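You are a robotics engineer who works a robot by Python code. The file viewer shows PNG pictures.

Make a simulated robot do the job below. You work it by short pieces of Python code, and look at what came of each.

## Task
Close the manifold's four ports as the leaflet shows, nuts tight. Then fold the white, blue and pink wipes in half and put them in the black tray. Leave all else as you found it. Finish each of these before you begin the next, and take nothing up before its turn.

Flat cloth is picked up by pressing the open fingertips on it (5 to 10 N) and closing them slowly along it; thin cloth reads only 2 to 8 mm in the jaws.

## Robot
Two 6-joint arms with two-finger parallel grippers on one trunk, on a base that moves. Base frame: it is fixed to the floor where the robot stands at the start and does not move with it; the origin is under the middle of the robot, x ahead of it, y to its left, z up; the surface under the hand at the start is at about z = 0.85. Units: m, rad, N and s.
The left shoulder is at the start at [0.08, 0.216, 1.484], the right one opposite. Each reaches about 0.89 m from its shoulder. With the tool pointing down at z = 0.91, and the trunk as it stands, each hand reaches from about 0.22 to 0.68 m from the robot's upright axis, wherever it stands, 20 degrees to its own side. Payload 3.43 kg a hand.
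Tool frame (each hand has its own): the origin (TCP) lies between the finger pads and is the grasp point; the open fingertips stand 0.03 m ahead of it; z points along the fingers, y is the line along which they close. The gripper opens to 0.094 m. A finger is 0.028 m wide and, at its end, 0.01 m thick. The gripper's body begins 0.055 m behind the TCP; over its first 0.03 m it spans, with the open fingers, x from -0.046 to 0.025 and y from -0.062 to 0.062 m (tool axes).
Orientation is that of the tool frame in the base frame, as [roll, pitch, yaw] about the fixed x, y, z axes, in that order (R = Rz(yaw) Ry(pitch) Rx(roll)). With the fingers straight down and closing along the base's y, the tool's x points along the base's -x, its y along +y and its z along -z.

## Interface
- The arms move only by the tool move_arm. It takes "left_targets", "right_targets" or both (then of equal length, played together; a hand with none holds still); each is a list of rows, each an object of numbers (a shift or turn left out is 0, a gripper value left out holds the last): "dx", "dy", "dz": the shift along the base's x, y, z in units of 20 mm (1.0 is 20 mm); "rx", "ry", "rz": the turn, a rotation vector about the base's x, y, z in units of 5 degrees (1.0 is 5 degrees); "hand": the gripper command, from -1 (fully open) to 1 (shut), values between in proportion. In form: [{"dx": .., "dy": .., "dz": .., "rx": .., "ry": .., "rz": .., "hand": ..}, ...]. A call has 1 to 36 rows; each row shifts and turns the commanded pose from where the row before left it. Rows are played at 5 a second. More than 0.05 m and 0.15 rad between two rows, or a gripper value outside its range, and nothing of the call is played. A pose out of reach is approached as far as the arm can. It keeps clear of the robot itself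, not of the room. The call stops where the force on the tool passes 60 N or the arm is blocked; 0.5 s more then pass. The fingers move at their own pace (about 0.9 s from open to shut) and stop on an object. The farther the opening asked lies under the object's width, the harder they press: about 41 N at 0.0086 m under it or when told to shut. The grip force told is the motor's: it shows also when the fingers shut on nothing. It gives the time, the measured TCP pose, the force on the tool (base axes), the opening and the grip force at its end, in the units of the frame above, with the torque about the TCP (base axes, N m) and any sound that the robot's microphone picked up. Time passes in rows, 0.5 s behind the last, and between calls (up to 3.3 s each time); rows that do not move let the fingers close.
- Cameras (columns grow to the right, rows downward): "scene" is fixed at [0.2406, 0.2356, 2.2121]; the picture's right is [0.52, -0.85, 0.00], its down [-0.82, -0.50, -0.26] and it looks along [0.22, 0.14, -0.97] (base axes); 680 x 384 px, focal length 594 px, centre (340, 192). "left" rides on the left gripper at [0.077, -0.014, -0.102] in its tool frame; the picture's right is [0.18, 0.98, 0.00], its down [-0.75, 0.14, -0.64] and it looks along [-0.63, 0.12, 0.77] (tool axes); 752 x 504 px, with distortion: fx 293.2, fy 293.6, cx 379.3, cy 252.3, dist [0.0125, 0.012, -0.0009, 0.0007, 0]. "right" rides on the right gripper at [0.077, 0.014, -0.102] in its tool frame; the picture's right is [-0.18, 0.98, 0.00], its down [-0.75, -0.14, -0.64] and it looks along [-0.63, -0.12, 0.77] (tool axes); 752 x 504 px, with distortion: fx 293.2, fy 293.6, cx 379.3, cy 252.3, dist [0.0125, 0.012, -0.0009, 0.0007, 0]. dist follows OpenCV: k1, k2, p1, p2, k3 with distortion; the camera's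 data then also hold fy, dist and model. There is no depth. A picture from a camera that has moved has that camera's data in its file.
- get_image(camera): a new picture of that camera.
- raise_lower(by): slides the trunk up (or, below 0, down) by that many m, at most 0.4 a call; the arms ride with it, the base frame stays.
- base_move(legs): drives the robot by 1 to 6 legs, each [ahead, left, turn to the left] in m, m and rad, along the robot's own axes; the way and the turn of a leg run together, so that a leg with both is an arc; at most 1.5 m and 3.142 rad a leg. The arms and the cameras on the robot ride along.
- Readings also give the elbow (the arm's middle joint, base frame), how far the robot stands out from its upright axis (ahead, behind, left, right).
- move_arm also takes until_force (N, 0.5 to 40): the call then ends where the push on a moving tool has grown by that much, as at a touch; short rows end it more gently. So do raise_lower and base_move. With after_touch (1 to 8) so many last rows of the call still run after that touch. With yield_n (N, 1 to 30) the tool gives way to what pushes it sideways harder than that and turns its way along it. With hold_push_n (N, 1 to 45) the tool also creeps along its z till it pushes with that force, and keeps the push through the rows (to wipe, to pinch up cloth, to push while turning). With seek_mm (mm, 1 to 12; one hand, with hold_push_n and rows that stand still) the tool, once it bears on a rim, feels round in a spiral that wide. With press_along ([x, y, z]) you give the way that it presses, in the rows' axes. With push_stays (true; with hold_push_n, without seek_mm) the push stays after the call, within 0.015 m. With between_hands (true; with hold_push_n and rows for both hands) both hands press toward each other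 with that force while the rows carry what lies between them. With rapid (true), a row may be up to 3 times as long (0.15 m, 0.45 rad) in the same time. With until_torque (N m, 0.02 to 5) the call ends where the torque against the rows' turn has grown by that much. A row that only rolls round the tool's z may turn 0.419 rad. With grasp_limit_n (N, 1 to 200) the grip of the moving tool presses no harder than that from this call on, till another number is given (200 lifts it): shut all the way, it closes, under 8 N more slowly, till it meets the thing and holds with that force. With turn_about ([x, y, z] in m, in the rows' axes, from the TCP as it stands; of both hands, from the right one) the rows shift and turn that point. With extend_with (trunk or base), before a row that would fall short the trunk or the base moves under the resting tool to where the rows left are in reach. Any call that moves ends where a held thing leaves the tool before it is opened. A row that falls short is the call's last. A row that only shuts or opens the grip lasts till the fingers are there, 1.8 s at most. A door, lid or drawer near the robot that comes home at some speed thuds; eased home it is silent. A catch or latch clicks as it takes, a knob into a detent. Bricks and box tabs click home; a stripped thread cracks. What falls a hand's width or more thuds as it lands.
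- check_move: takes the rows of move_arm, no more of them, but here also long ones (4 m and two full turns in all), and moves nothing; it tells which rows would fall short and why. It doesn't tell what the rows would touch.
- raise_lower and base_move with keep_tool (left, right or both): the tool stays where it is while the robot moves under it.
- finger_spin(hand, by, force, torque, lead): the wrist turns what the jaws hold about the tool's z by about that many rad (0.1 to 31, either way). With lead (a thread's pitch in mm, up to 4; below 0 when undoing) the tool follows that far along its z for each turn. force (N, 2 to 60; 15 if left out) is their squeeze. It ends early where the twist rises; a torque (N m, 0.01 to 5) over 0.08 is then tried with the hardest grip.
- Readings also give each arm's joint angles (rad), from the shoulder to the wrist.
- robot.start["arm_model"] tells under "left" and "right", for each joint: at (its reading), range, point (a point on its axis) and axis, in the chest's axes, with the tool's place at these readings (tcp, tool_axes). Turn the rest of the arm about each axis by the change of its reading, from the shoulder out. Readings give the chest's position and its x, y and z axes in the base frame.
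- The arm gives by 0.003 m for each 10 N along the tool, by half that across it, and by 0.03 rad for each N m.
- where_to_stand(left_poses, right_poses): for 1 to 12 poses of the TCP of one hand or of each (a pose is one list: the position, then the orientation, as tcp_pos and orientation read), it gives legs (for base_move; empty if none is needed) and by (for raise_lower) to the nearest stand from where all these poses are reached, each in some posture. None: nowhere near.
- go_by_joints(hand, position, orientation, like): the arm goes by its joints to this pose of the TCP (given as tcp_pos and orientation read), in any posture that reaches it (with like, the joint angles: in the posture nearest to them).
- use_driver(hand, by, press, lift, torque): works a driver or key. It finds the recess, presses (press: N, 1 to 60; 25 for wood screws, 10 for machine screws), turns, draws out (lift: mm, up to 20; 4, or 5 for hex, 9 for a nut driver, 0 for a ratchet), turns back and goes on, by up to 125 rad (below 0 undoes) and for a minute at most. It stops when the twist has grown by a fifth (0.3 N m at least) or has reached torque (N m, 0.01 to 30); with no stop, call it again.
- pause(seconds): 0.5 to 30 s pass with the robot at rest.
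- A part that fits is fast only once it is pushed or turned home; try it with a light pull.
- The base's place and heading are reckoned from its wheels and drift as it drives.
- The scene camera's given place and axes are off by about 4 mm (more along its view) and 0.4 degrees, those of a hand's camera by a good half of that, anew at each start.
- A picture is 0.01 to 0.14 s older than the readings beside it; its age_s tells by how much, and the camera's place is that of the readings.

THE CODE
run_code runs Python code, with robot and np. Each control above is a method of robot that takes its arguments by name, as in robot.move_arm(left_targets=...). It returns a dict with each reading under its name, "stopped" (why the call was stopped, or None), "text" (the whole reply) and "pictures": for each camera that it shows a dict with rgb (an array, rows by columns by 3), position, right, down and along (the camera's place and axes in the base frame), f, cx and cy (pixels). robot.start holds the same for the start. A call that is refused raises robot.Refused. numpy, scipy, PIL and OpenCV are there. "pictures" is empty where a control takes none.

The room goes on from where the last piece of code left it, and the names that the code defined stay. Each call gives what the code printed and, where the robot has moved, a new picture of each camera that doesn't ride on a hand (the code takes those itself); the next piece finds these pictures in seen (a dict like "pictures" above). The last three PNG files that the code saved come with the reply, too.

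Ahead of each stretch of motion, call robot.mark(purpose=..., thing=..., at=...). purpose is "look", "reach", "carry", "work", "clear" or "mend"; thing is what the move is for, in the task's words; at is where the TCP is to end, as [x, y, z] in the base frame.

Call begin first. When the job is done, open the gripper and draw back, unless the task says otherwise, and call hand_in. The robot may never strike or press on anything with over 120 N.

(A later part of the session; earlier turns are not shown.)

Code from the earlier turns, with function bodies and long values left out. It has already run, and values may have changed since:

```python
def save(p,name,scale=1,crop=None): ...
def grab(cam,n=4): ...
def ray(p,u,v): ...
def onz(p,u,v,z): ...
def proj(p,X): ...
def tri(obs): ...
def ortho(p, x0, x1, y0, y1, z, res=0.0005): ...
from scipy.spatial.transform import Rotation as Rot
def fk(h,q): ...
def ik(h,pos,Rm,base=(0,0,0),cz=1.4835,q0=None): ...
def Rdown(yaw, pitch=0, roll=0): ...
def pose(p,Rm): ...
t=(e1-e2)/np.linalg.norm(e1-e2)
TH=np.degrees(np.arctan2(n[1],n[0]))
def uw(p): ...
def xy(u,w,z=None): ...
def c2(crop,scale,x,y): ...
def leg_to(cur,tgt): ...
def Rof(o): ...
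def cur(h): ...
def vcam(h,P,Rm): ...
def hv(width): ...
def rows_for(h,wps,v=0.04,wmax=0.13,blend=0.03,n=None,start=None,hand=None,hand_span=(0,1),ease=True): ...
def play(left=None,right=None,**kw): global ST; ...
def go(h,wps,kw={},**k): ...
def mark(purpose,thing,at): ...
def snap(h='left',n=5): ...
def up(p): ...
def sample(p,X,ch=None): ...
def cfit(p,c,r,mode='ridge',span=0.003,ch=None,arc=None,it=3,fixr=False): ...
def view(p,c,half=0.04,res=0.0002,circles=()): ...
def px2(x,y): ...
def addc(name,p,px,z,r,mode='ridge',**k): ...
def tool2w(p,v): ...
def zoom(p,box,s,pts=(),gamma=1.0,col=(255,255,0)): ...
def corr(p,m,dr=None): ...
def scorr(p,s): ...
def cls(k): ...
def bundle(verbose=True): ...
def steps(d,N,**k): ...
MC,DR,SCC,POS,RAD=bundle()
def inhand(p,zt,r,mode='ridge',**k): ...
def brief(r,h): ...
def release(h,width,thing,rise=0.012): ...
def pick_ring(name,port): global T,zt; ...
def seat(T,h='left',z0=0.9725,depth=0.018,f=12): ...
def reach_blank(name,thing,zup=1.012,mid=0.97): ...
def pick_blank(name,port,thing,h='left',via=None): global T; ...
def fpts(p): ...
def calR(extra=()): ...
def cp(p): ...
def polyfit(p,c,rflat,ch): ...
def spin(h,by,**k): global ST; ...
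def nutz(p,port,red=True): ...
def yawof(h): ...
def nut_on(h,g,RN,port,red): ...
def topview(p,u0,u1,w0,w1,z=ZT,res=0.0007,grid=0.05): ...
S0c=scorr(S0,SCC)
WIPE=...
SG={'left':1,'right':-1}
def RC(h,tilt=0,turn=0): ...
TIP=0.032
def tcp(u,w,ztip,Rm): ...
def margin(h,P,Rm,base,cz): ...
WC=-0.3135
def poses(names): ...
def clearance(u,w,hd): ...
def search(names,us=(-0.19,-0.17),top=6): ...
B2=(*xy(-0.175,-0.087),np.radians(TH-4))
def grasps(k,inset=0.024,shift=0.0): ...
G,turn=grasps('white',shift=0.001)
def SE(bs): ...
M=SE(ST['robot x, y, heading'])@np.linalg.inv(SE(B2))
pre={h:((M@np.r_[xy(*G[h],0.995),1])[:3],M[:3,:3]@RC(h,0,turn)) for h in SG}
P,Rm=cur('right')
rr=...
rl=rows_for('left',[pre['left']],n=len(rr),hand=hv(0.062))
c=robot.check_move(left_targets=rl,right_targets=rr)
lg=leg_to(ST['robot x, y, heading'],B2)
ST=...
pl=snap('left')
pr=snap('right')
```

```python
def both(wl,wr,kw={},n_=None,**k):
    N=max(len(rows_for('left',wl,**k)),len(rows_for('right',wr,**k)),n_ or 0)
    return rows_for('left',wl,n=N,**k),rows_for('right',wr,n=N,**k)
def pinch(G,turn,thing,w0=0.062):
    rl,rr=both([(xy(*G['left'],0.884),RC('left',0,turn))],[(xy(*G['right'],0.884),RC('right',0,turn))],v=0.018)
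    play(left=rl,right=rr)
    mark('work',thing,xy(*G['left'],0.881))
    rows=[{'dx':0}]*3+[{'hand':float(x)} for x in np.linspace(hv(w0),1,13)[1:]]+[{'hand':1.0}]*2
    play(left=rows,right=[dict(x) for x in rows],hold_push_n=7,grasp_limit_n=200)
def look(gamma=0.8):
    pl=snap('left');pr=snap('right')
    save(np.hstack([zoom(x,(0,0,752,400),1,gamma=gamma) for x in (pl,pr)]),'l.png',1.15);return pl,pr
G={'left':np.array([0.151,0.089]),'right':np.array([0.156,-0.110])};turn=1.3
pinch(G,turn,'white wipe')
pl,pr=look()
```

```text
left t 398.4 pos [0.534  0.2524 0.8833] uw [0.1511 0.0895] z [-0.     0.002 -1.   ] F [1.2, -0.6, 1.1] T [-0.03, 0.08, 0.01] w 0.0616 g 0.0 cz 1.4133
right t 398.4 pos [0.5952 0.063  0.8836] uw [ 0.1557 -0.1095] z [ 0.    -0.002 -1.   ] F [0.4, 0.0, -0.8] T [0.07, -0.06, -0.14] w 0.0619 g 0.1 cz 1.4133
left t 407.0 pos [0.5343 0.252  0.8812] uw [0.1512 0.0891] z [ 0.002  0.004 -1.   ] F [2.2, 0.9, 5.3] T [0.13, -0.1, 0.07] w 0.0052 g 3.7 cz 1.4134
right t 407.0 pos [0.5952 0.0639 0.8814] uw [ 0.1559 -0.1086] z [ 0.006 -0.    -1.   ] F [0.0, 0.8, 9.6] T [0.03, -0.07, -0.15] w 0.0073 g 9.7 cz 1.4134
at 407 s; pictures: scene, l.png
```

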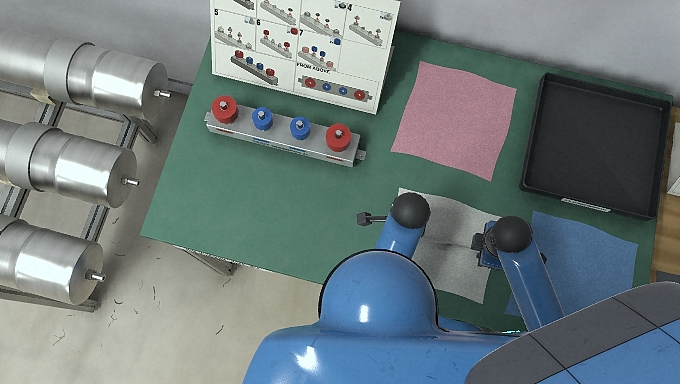

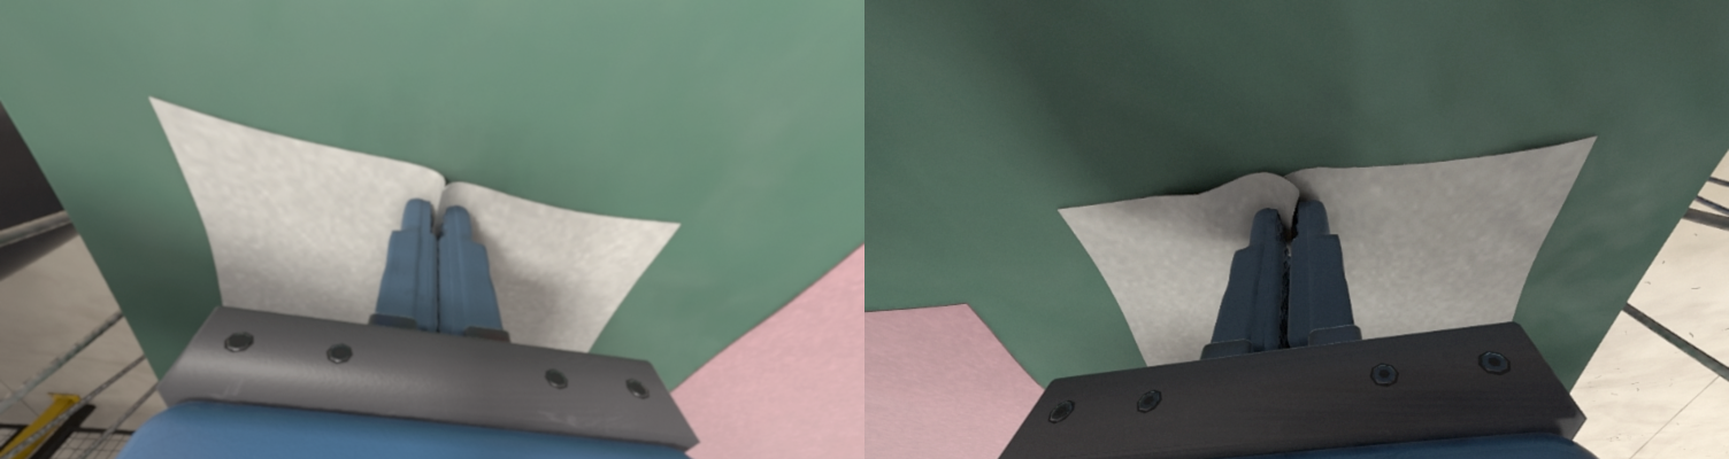

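```python
pl=snap('left');pr=snap('right')
save(np.hstack([topview(cp(x),-0.02,0.34,-0.2,0.18,res=0.0005) for x in (pl,pr)]),'a.png')
save(np.hstack([zoom(x,(300,120,460,260),5,gamma=0.7) for x in (pl,pr)]),'b.png')
save(topview(scorr(grab('scene',6),SCC),-0.02,0.34,-0.2,0.18,res=0.0005),'c.png')
```

```text
at 407 s; pictures: a.png, b.png, c.png
```

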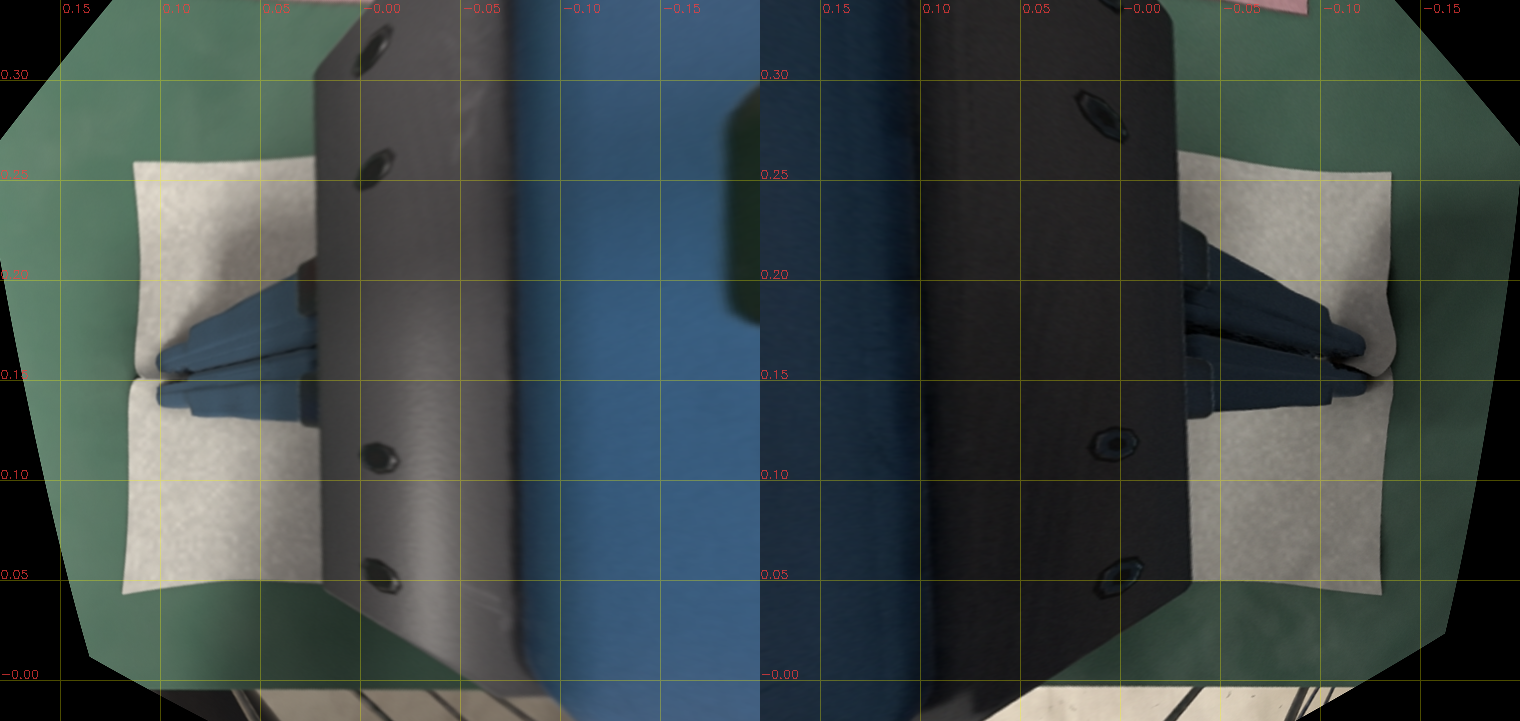

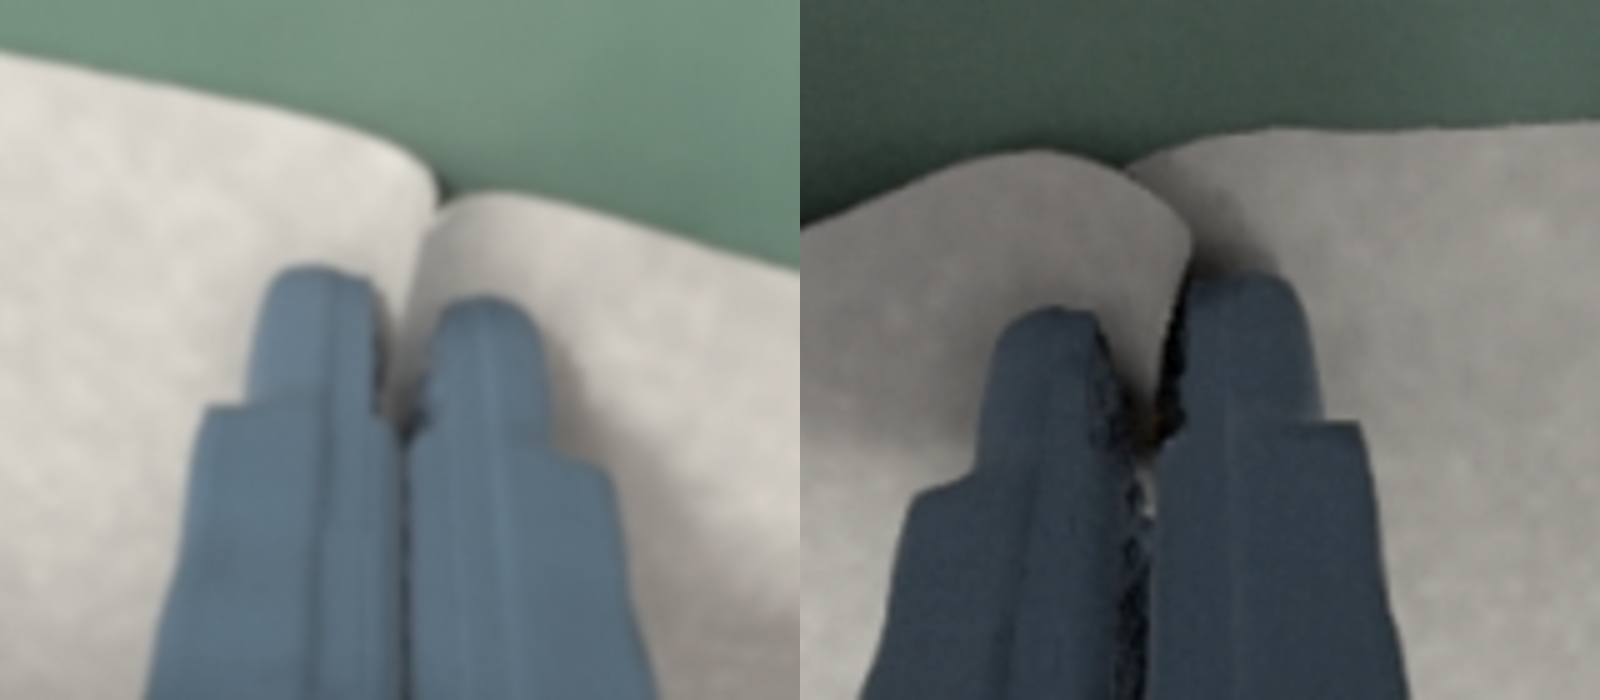

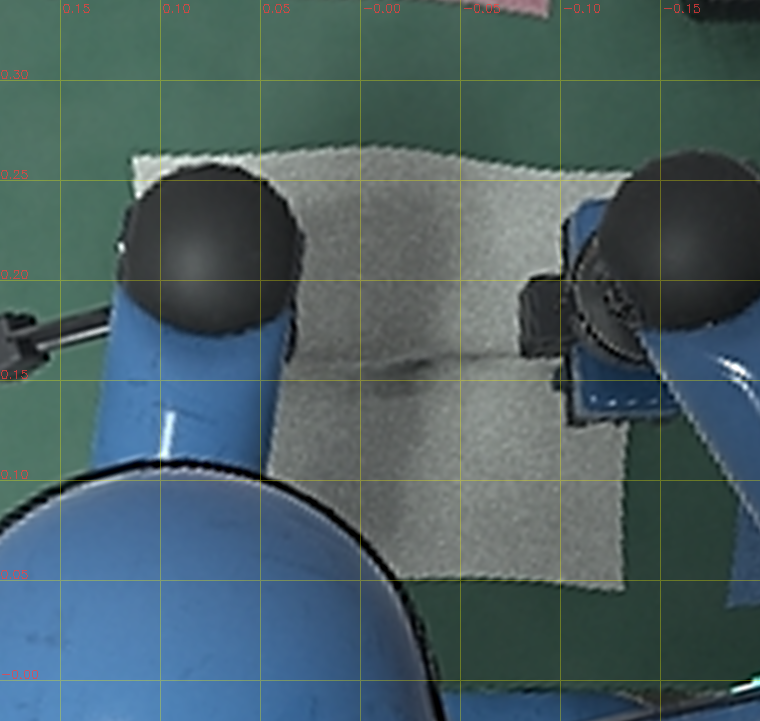

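```python
def pair(u,w,z,tilt,turn=0,half=0.0985):
    d=np.array([-np.sin(np.radians(turn)),np.cos(np.radians(turn))])
    return {h:(tcp(*(np.array([u,w])+SG[h]*half*d),z,RC(h,tilt,turn)),RC(h,tilt,turn)) for h in SG}
def go2(wps,kw={},check=True,**k):
    rl,rr=both([p['left'] for p in wps],[p['right'] for p in wps],**k)
    if check:
        c=robot.check_move(left_targets=rl,right_targets=rr)['text']
        if 'short' in c: print(c);raise RuntimeError('falls short')
    return play(left=rl,right=rr,**kw)
def mid():
    a,b_=(uw(cur(h)[0]+TIP*cur(h)[1][:,2]) for h in ('left','right'));d=a-b_
    return (a+b_)/2,np.degrees(np.arctan2(-d[0],d[1])),np.linalg.norm(d)/2
m,tn,hf=mid();print(m,tn,hf)
wps=[pair(m[0],m[1],0.89,3,tn,hf-0.0005),pair(m[0]+0.005,m[1],0.96,20,tn,hf-0.0005),pair(m[0]+0.03,m[1]-0.01,1.025,32,tn,hf-0.0005)]
mark('work','white wipe',wps[-1]['left'][0])
go2(wps,v=0.02)
pl,pr=look()
```

```text
[ 0.1537 -0.0098] 1.3781702495302997 0.09893619867644982
left hand would fall short: row 8, 9, 10, 11 (row 8: joint 3 at its end (1 is at the shoulder); short by 0.014 m and 0.052 rad; the last pose is in reach with the trunk moved by 0.05 m; with extend_with the robot looks for a place from which the rows are in reach)
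Traceback (most recent call last):
  File "code65", line 17, in <module>
    go2(wps,v=0.02)
    ~~~^^^^^^^^^^^^
  File "code65", line 9, in go2
    if 'short' in c: print(c);raise RuntimeError('falls short')
                              ^^^^^^^^^^^^^^^^^^^^^^^^^^^^^^^^^
RuntimeError: falls short
at 407 s; pictures: scene
```

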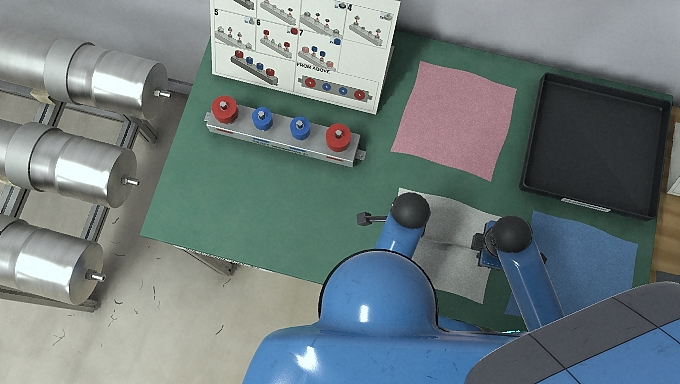

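```python
wps=[pair(m[0],m[1],0.89,3,tn,hf-0.0005),pair(m[0]+0.012,m[1]-0.003,0.955,16,tn,hf-0.0005),pair(m[0]+0.105,m[1]-0.06,1.02,30,tn,hf-0.0005)]
mark('work','white wipe',wps[-1]['left'][0])
go2(wps,v=0.02)
pl,pr=look()
```

```text
left t 410.1 pos [0.6364 0.2192 1.0458] uw [0.2397 0.0285] z [ 0.471  0.154 -0.869] F [-1.2, -0.7, -2.5] T [0.09, -0.24, -0.17] w 0.0018 g 41.1 cz 1.4134
right t 410.1 pos [0.698  0.0308 1.0438] uw [ 0.245  -0.1697] z [ 0.467  0.156 -0.87 ] F [0.6, 2.1, -2.7] T [-0.19, -0.21, -0.16] w 0.0021 g 41.1 cz 1.4134
at 411 s; pictures: scene, l.png
```

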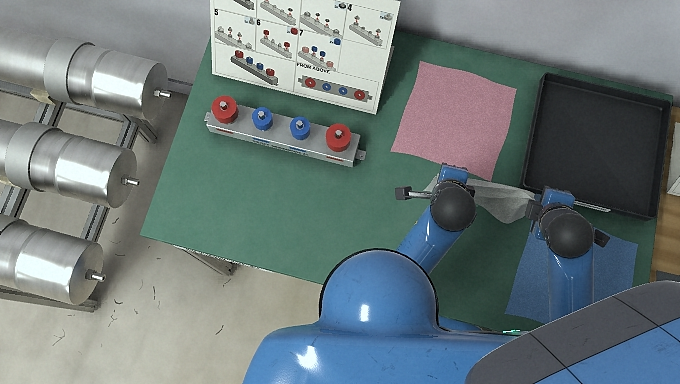

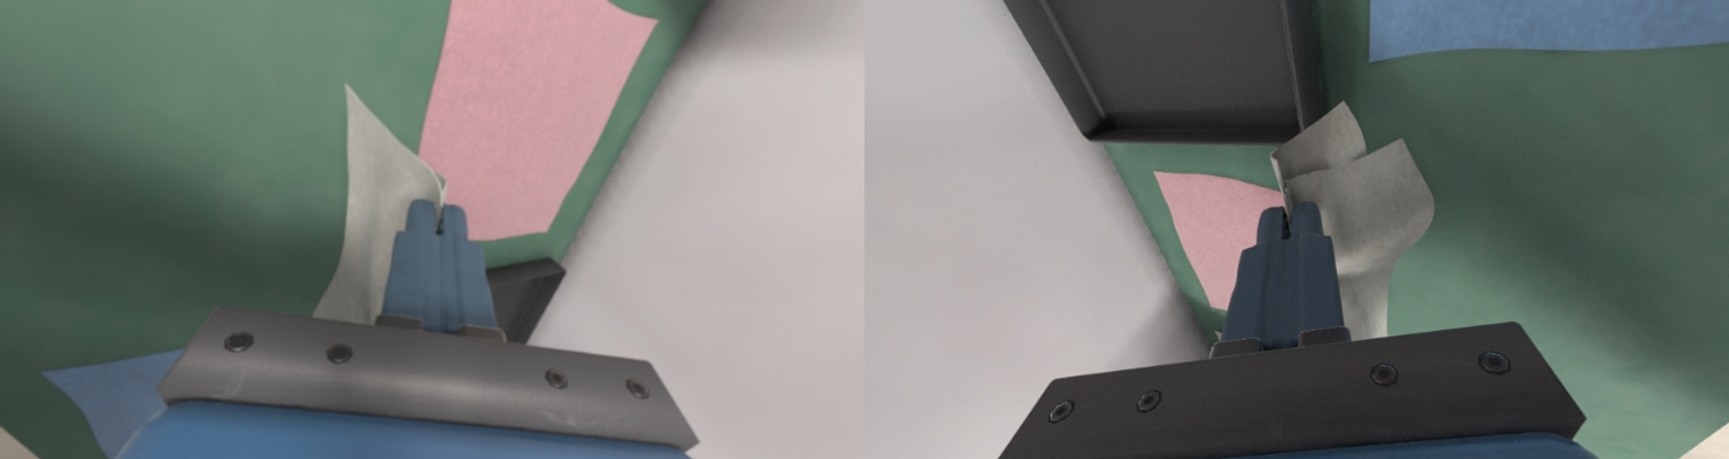

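```python
pl=snap('left');pr=snap('right');sc=grab('scene',8)
save(np.hstack([zoom(x,(250,50,510,300),3,gamma=0.7) for x in (pl,pr)]),'b.png')
save(zoom(sc,(390,150,620,270),6,gamma=0.8),'c.png')
for nm,p,px in (('L corner',pl,(301,73)),('R corner 1',pr,(1343/1.15-752,101/1.15)),('R corner 2',pr,(1402/1.15-752,139/1.15))):
    print(nm,[ (z,uw(onz(cp(p),*px,z)).round(3)) for z in (0.90,0.91,0.92,0.93)])
```

```text
L corner [(0.9, array([0.253, 0.059])), (0.91, array([0.25 , 0.061])), (0.92, array([0.246, 0.063])), (0.93, array([0.243, 0.065]))]
R corner 1 [(0.9, array([ 0.287, -0.192])), (0.91, array([ 0.283, -0.195])), (0.92, array([ 0.278, -0.197])), (0.93, array([ 0.273, -0.2  ]))]
R corner 2 [(0.9, array([ 0.249, -0.169])), (0.91, array([ 0.246, -0.173])), (0.92, array([ 0.243, -0.176])), (0.93, array([ 0.24, -0.18]))]
at 411 s; pictures: b.png, c.png
```

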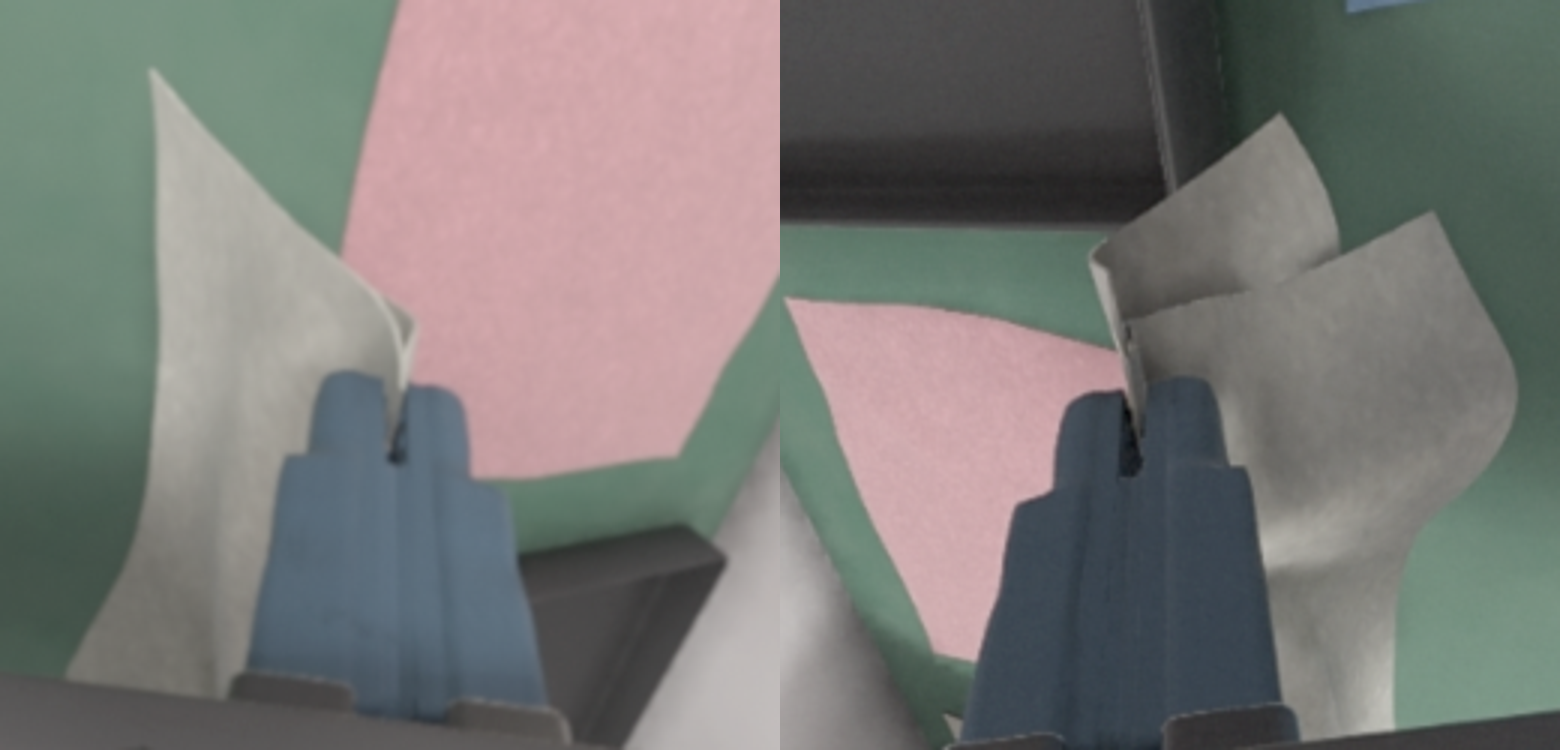

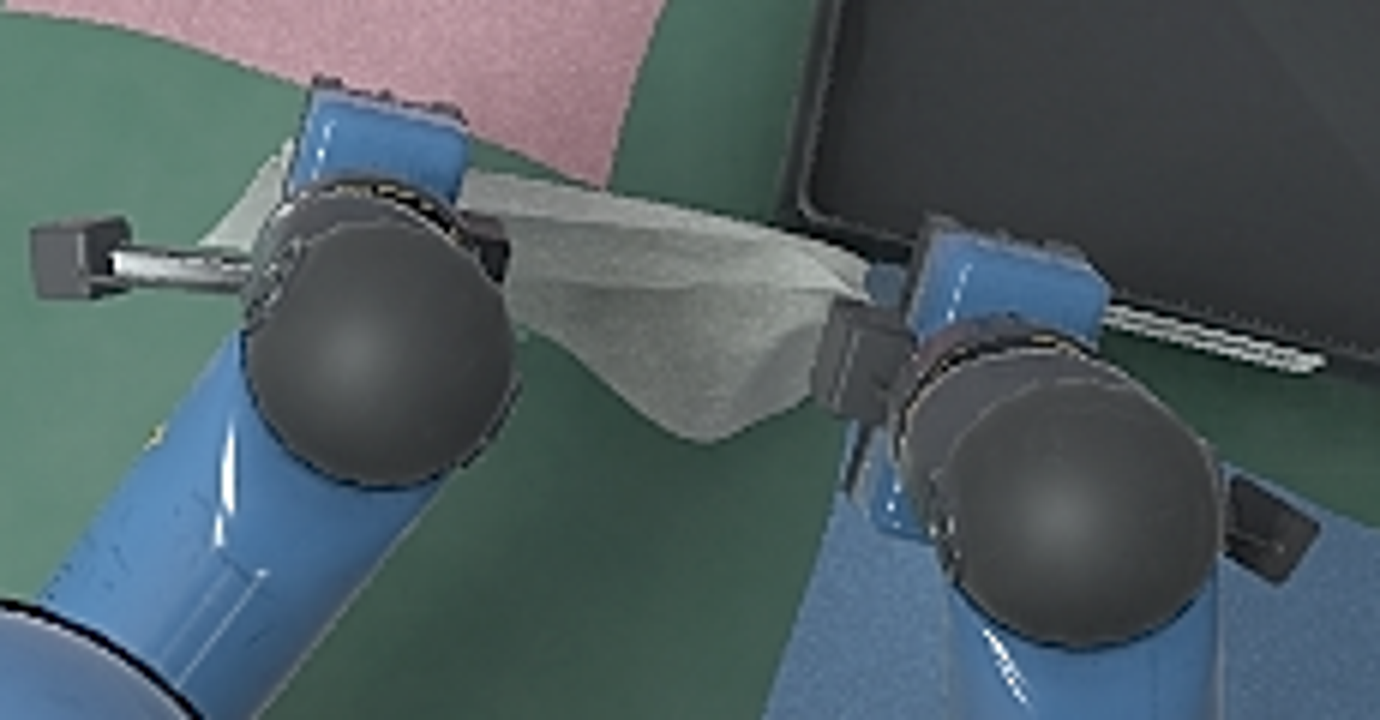

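```python
m,tn,hf=mid();print(m,tn,hf)
WC=-0.3135
wps=[pair(0.40,-0.27,1.02,38,0,hf),pair(0.575,WC,1.01,45,0,hf),pair(0.585,WC,0.968,45,0,hf)]
mark('carry','white wipe',pair(0.465,WC,0.862,35,0,hf)['left'][0])
save(topview(cp(pr),0.25,0.68,-0.40,-0.05,z=0.888,res=0.0005),'a.png')
go2(wps,v=0.03,blend=0.06)
pl,pr=look();sc=grab('scene',6);save(zoom(sc,(480,40,680,240),5,gamma=0.8),'c.png')
```

```text
[ 0.2582 -0.0701] 1.493267816774562 0.0990528318351254
left t 415.1 pos [1.0145 0.0785 0.9896] uw [ 0.562  -0.2143] z [ 0.68   0.199 -0.706] F [0.1, -0.6, 1.6] T [0.03, -0.11, -0.03] w 0.0018 g 41.1 cz 1.4133
right t 415.1 pos [ 1.0714 -0.1111  0.9901] uw [ 0.5624 -0.4122] z [ 0.679  0.198 -0.707] F [1.3, 0.3, -3.0] T [0.09, -0.27, -0.03] w 0.0021 g 41.0 cz 1.4133
at 416 s; pictures: scene, a.png, l.png, c.png
```

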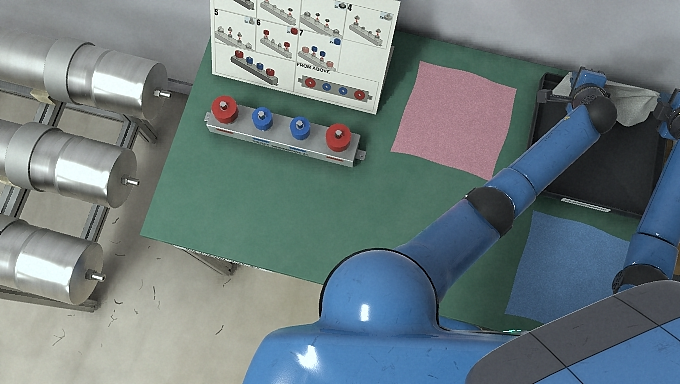

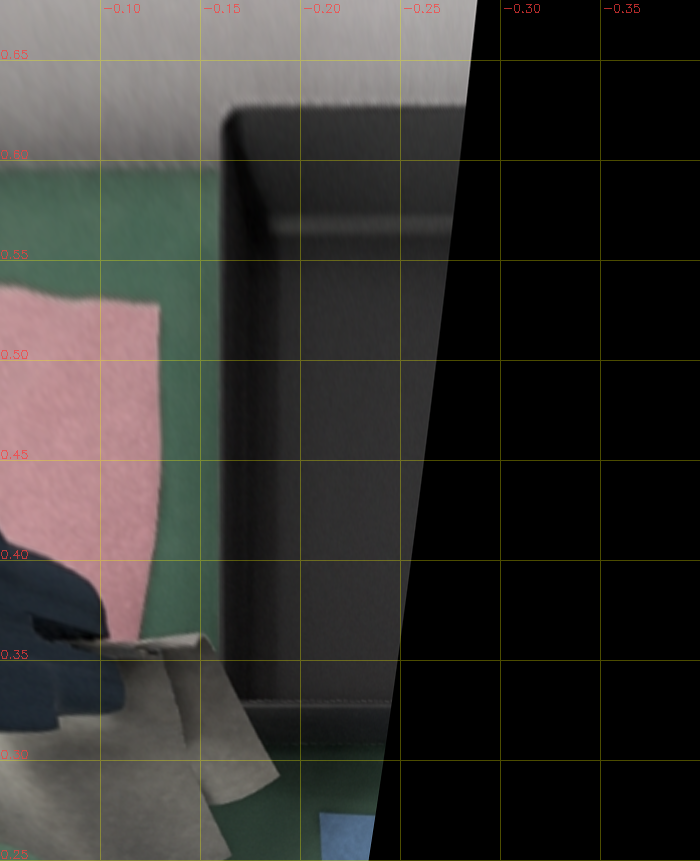

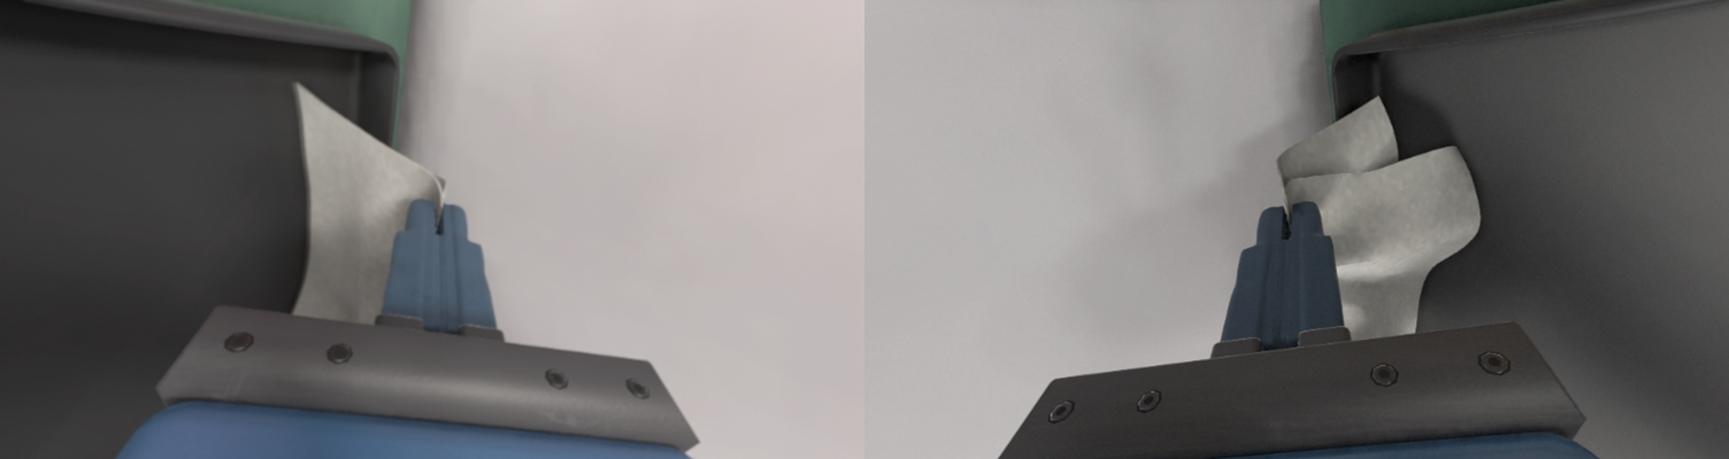

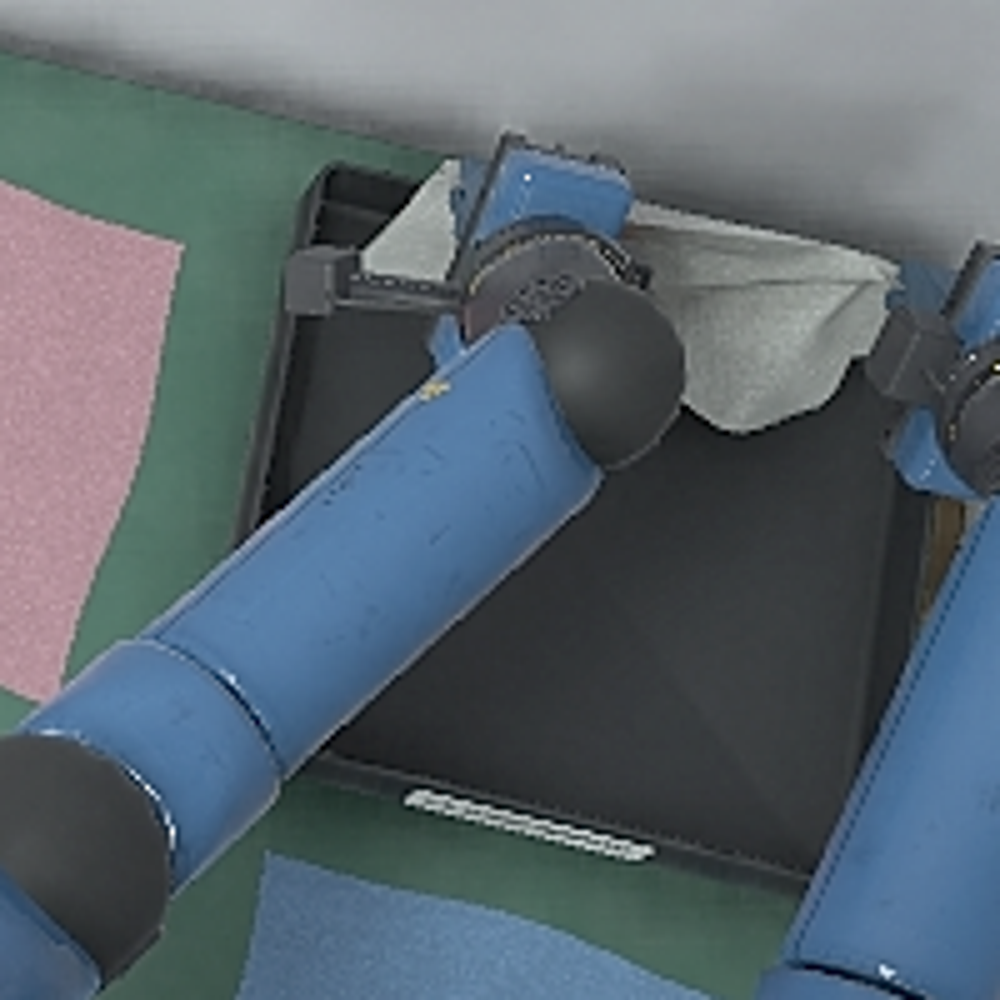

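```python
print('bulge',uw(onz(S0c,628,126.4,0.855)),'R near corner',uw(onz(cp(pr),1455/1.15-752,147/1.15,0.853)),'R far',uw(onz(cp(pr),1380/1.15-752,96/1.15,0.86)),'L',uw(onz(cp(pl),296/1.15,82/1.15,0.86)))
go2([pair(0.535,WC,0.958,42,0,hf),pair(0.485,WC,0.925,38,0,hf)],v=0.014,blend=0.03)
pl,pr=look();sc=grab('scene',6);save(zoom(sc,(480,40,680,240),5,gamma=0.8),'c.png')
```

```text
bulge [ 0.552  -0.3887] R near corner [ 0.5704 -0.4109] R far [ 0.6149 -0.439 ] L [ 0.5788 -0.1828]
left t 418.0 pos [0.9218 0.0507 0.95  ] uw [ 0.4652 -0.2145] z [ 0.591  0.174 -0.788] F [1.5, 0.1, 0.0] T [0.02, 0.11, 0.01] w 0.0018 g 41.4 cz 1.4133
right t 418.0 pos [ 0.9782 -0.1397  0.9502] uw [ 0.4649 -0.413 ] z [ 0.591  0.175 -0.787] F [0.8, 1.5, -1.8] T [0.02, -0.15, -0.17] w 0.0021 g 40.5 cz 1.4133
at 418 s; pictures: scene, l.png, c.png
```

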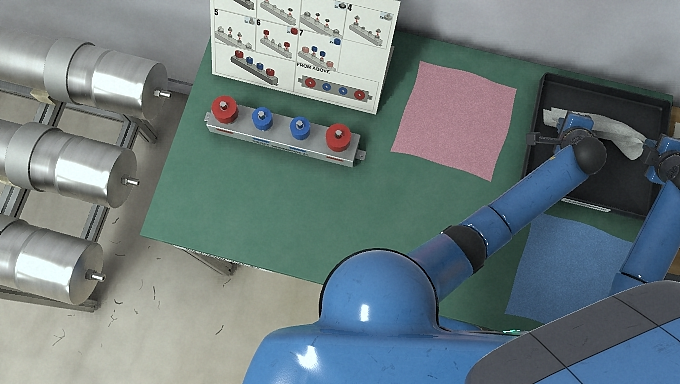

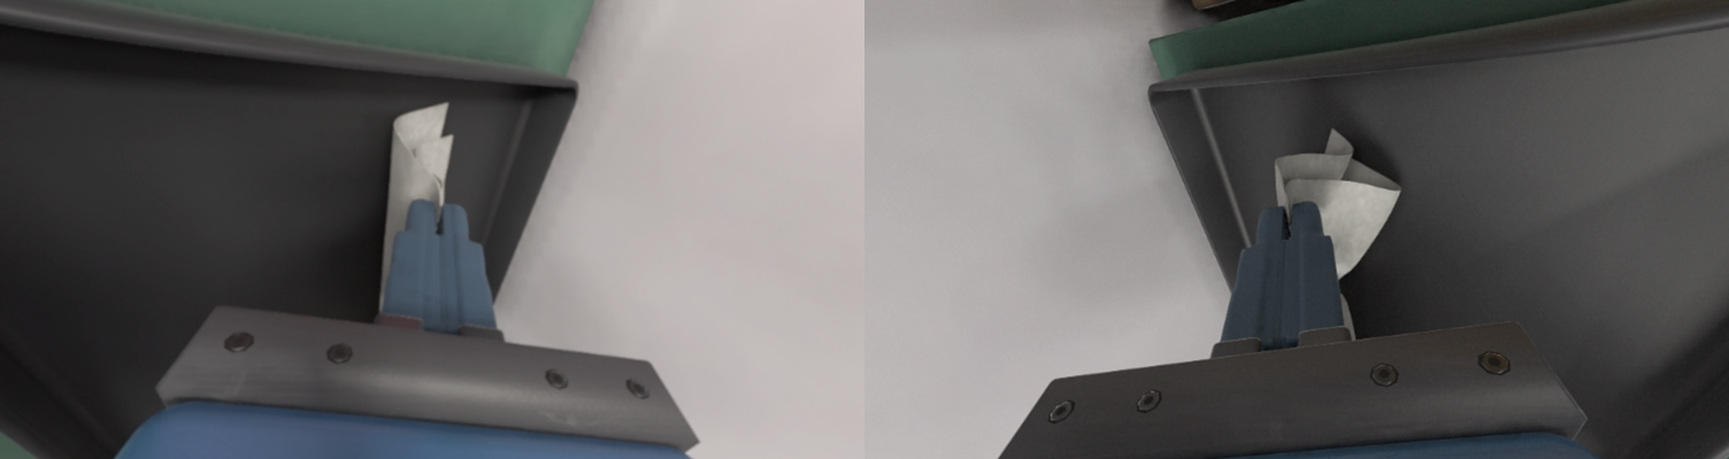

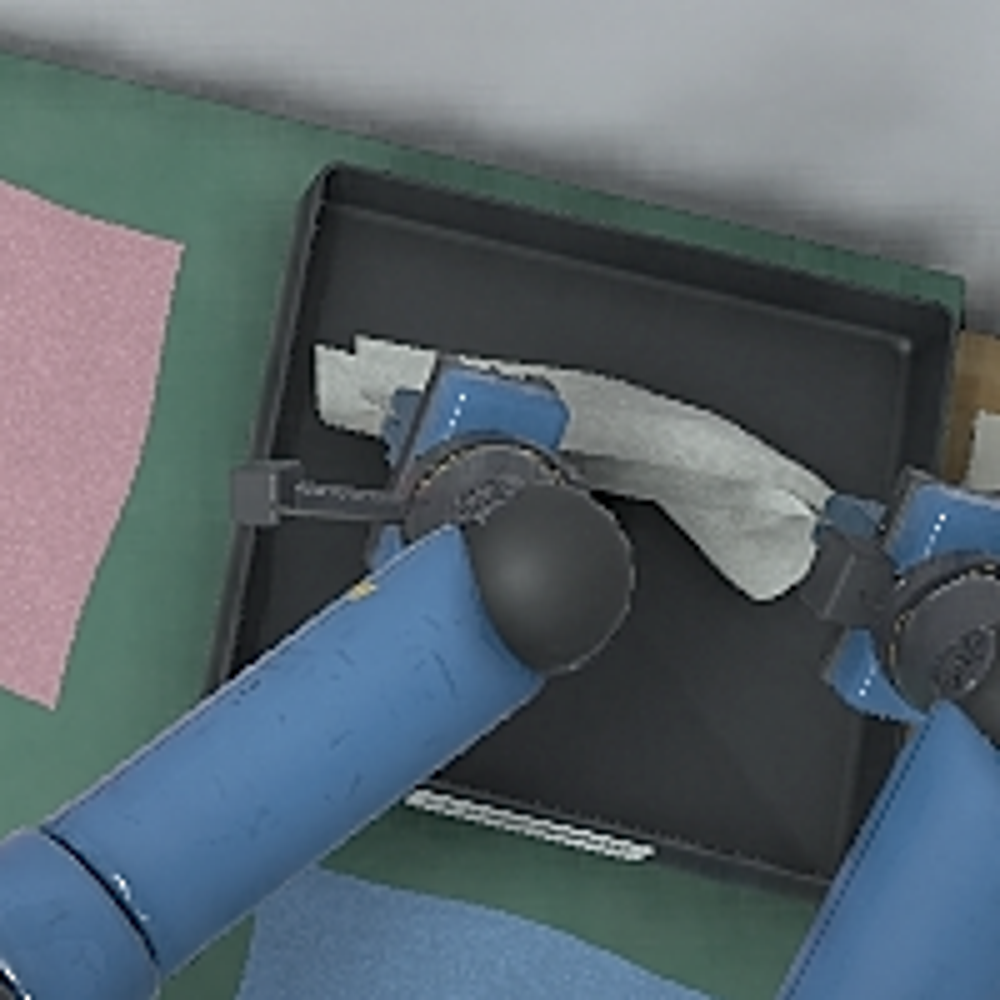

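```python
save(np.hstack([zoom(pl,(310,70,450,300),5,gamma=0.7),zoom(pr,(330,90,490,320),5,gamma=0.6)]),'b.png')
save(topview(scorr(sc,SCC),0.31,0.66,-0.5,-0.13,z=0.853,res=0.0004),'c.png')
```

```text
at 418 s; pictures: b.png, c.png
```

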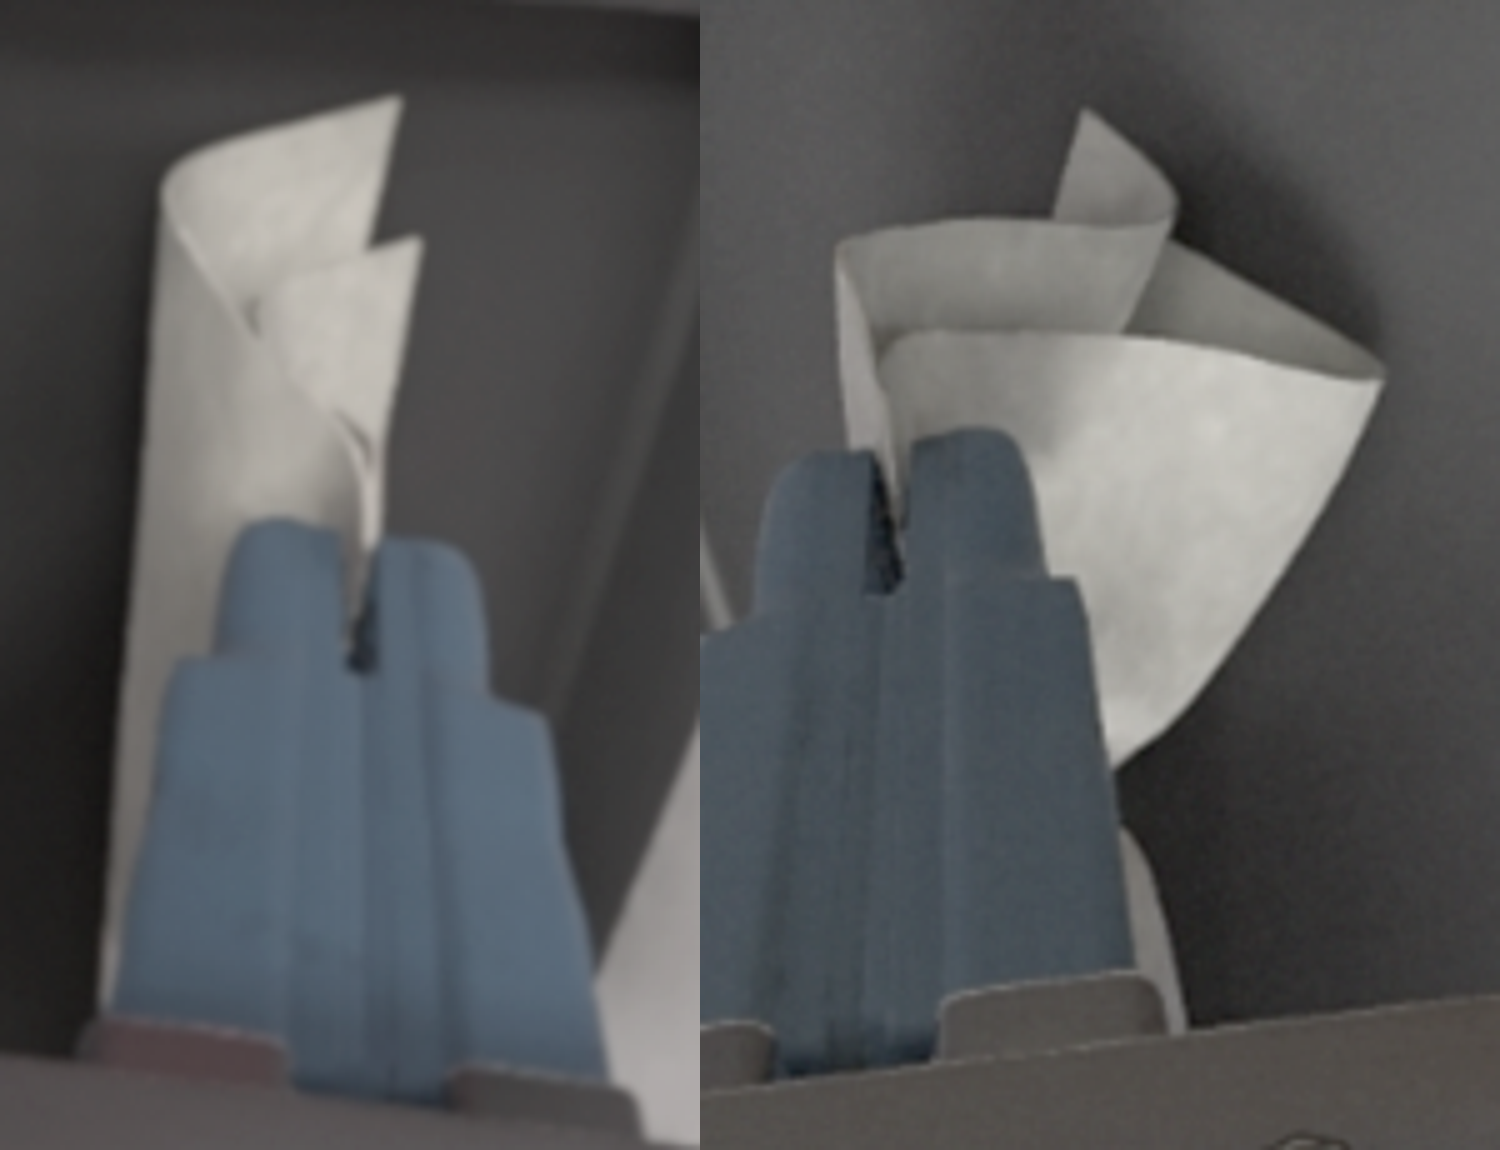

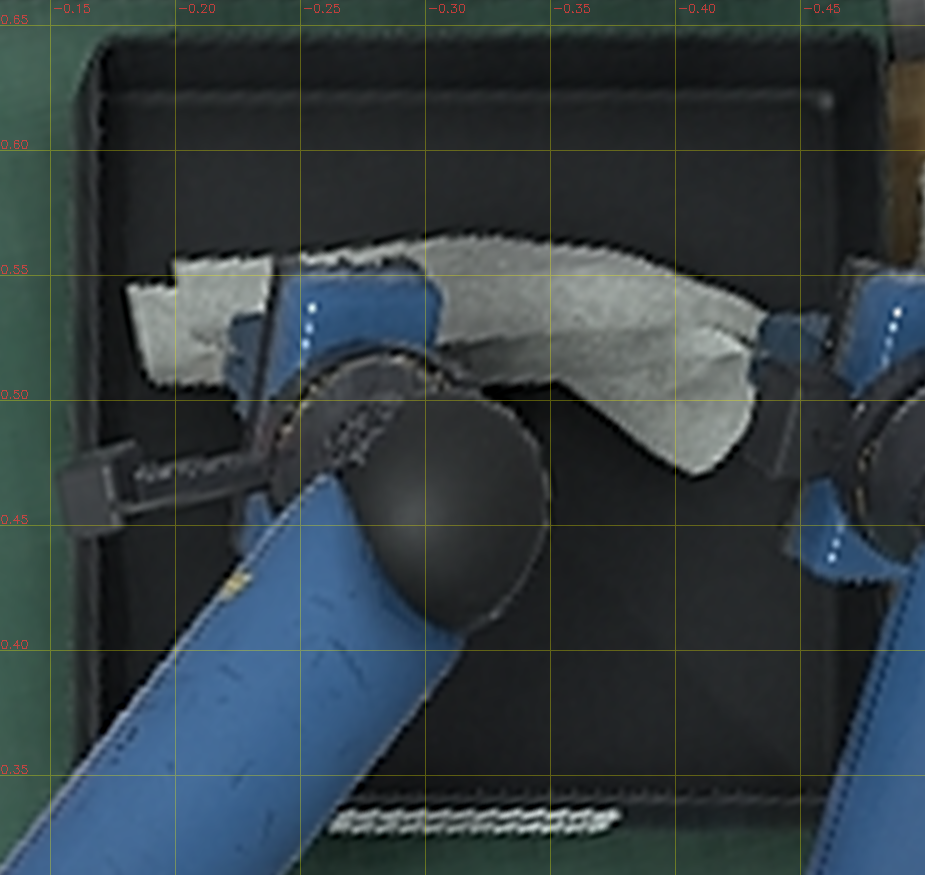

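```python
go2([pair(0.445,WC,0.897,33,0,hf),pair(0.41,WC,0.868,30,0,hf)],v=0.012,blend=0.03)
pl,pr=look();sc=grab('scene',6)
save(np.hstack([zoom(pl,(300,70,560,320),3,gamma=0.7),zoom(pr,(200,70,460,320),3,gamma=0.6)]),'b.png')
save(topview(scorr(sc,SCC),0.31,0.66,-0.5,-0.13,z=0.853,res=0.0004),'c.png')
```

```text
left t 420.3 pos [0.8535 0.0307 0.896 ] uw [ 0.394  -0.2141] z [ 0.482  0.141 -0.865] F [2.0, -0.2, 0.2] T [0.03, 0.25, 0.06] w 0.0018 g 41.2 cz 1.4134
right t 420.3 pos [ 0.9097 -0.1591  0.8962] uw [ 0.3937 -0.4121] z [ 0.48   0.145 -0.865] F [0.3, 1.2, -1.9] T [0.09, -0.19, -0.17] w 0.0021 g 41.6 cz 1.4134
at 420 s; pictures: scene, l.png, b.png, c.png
```

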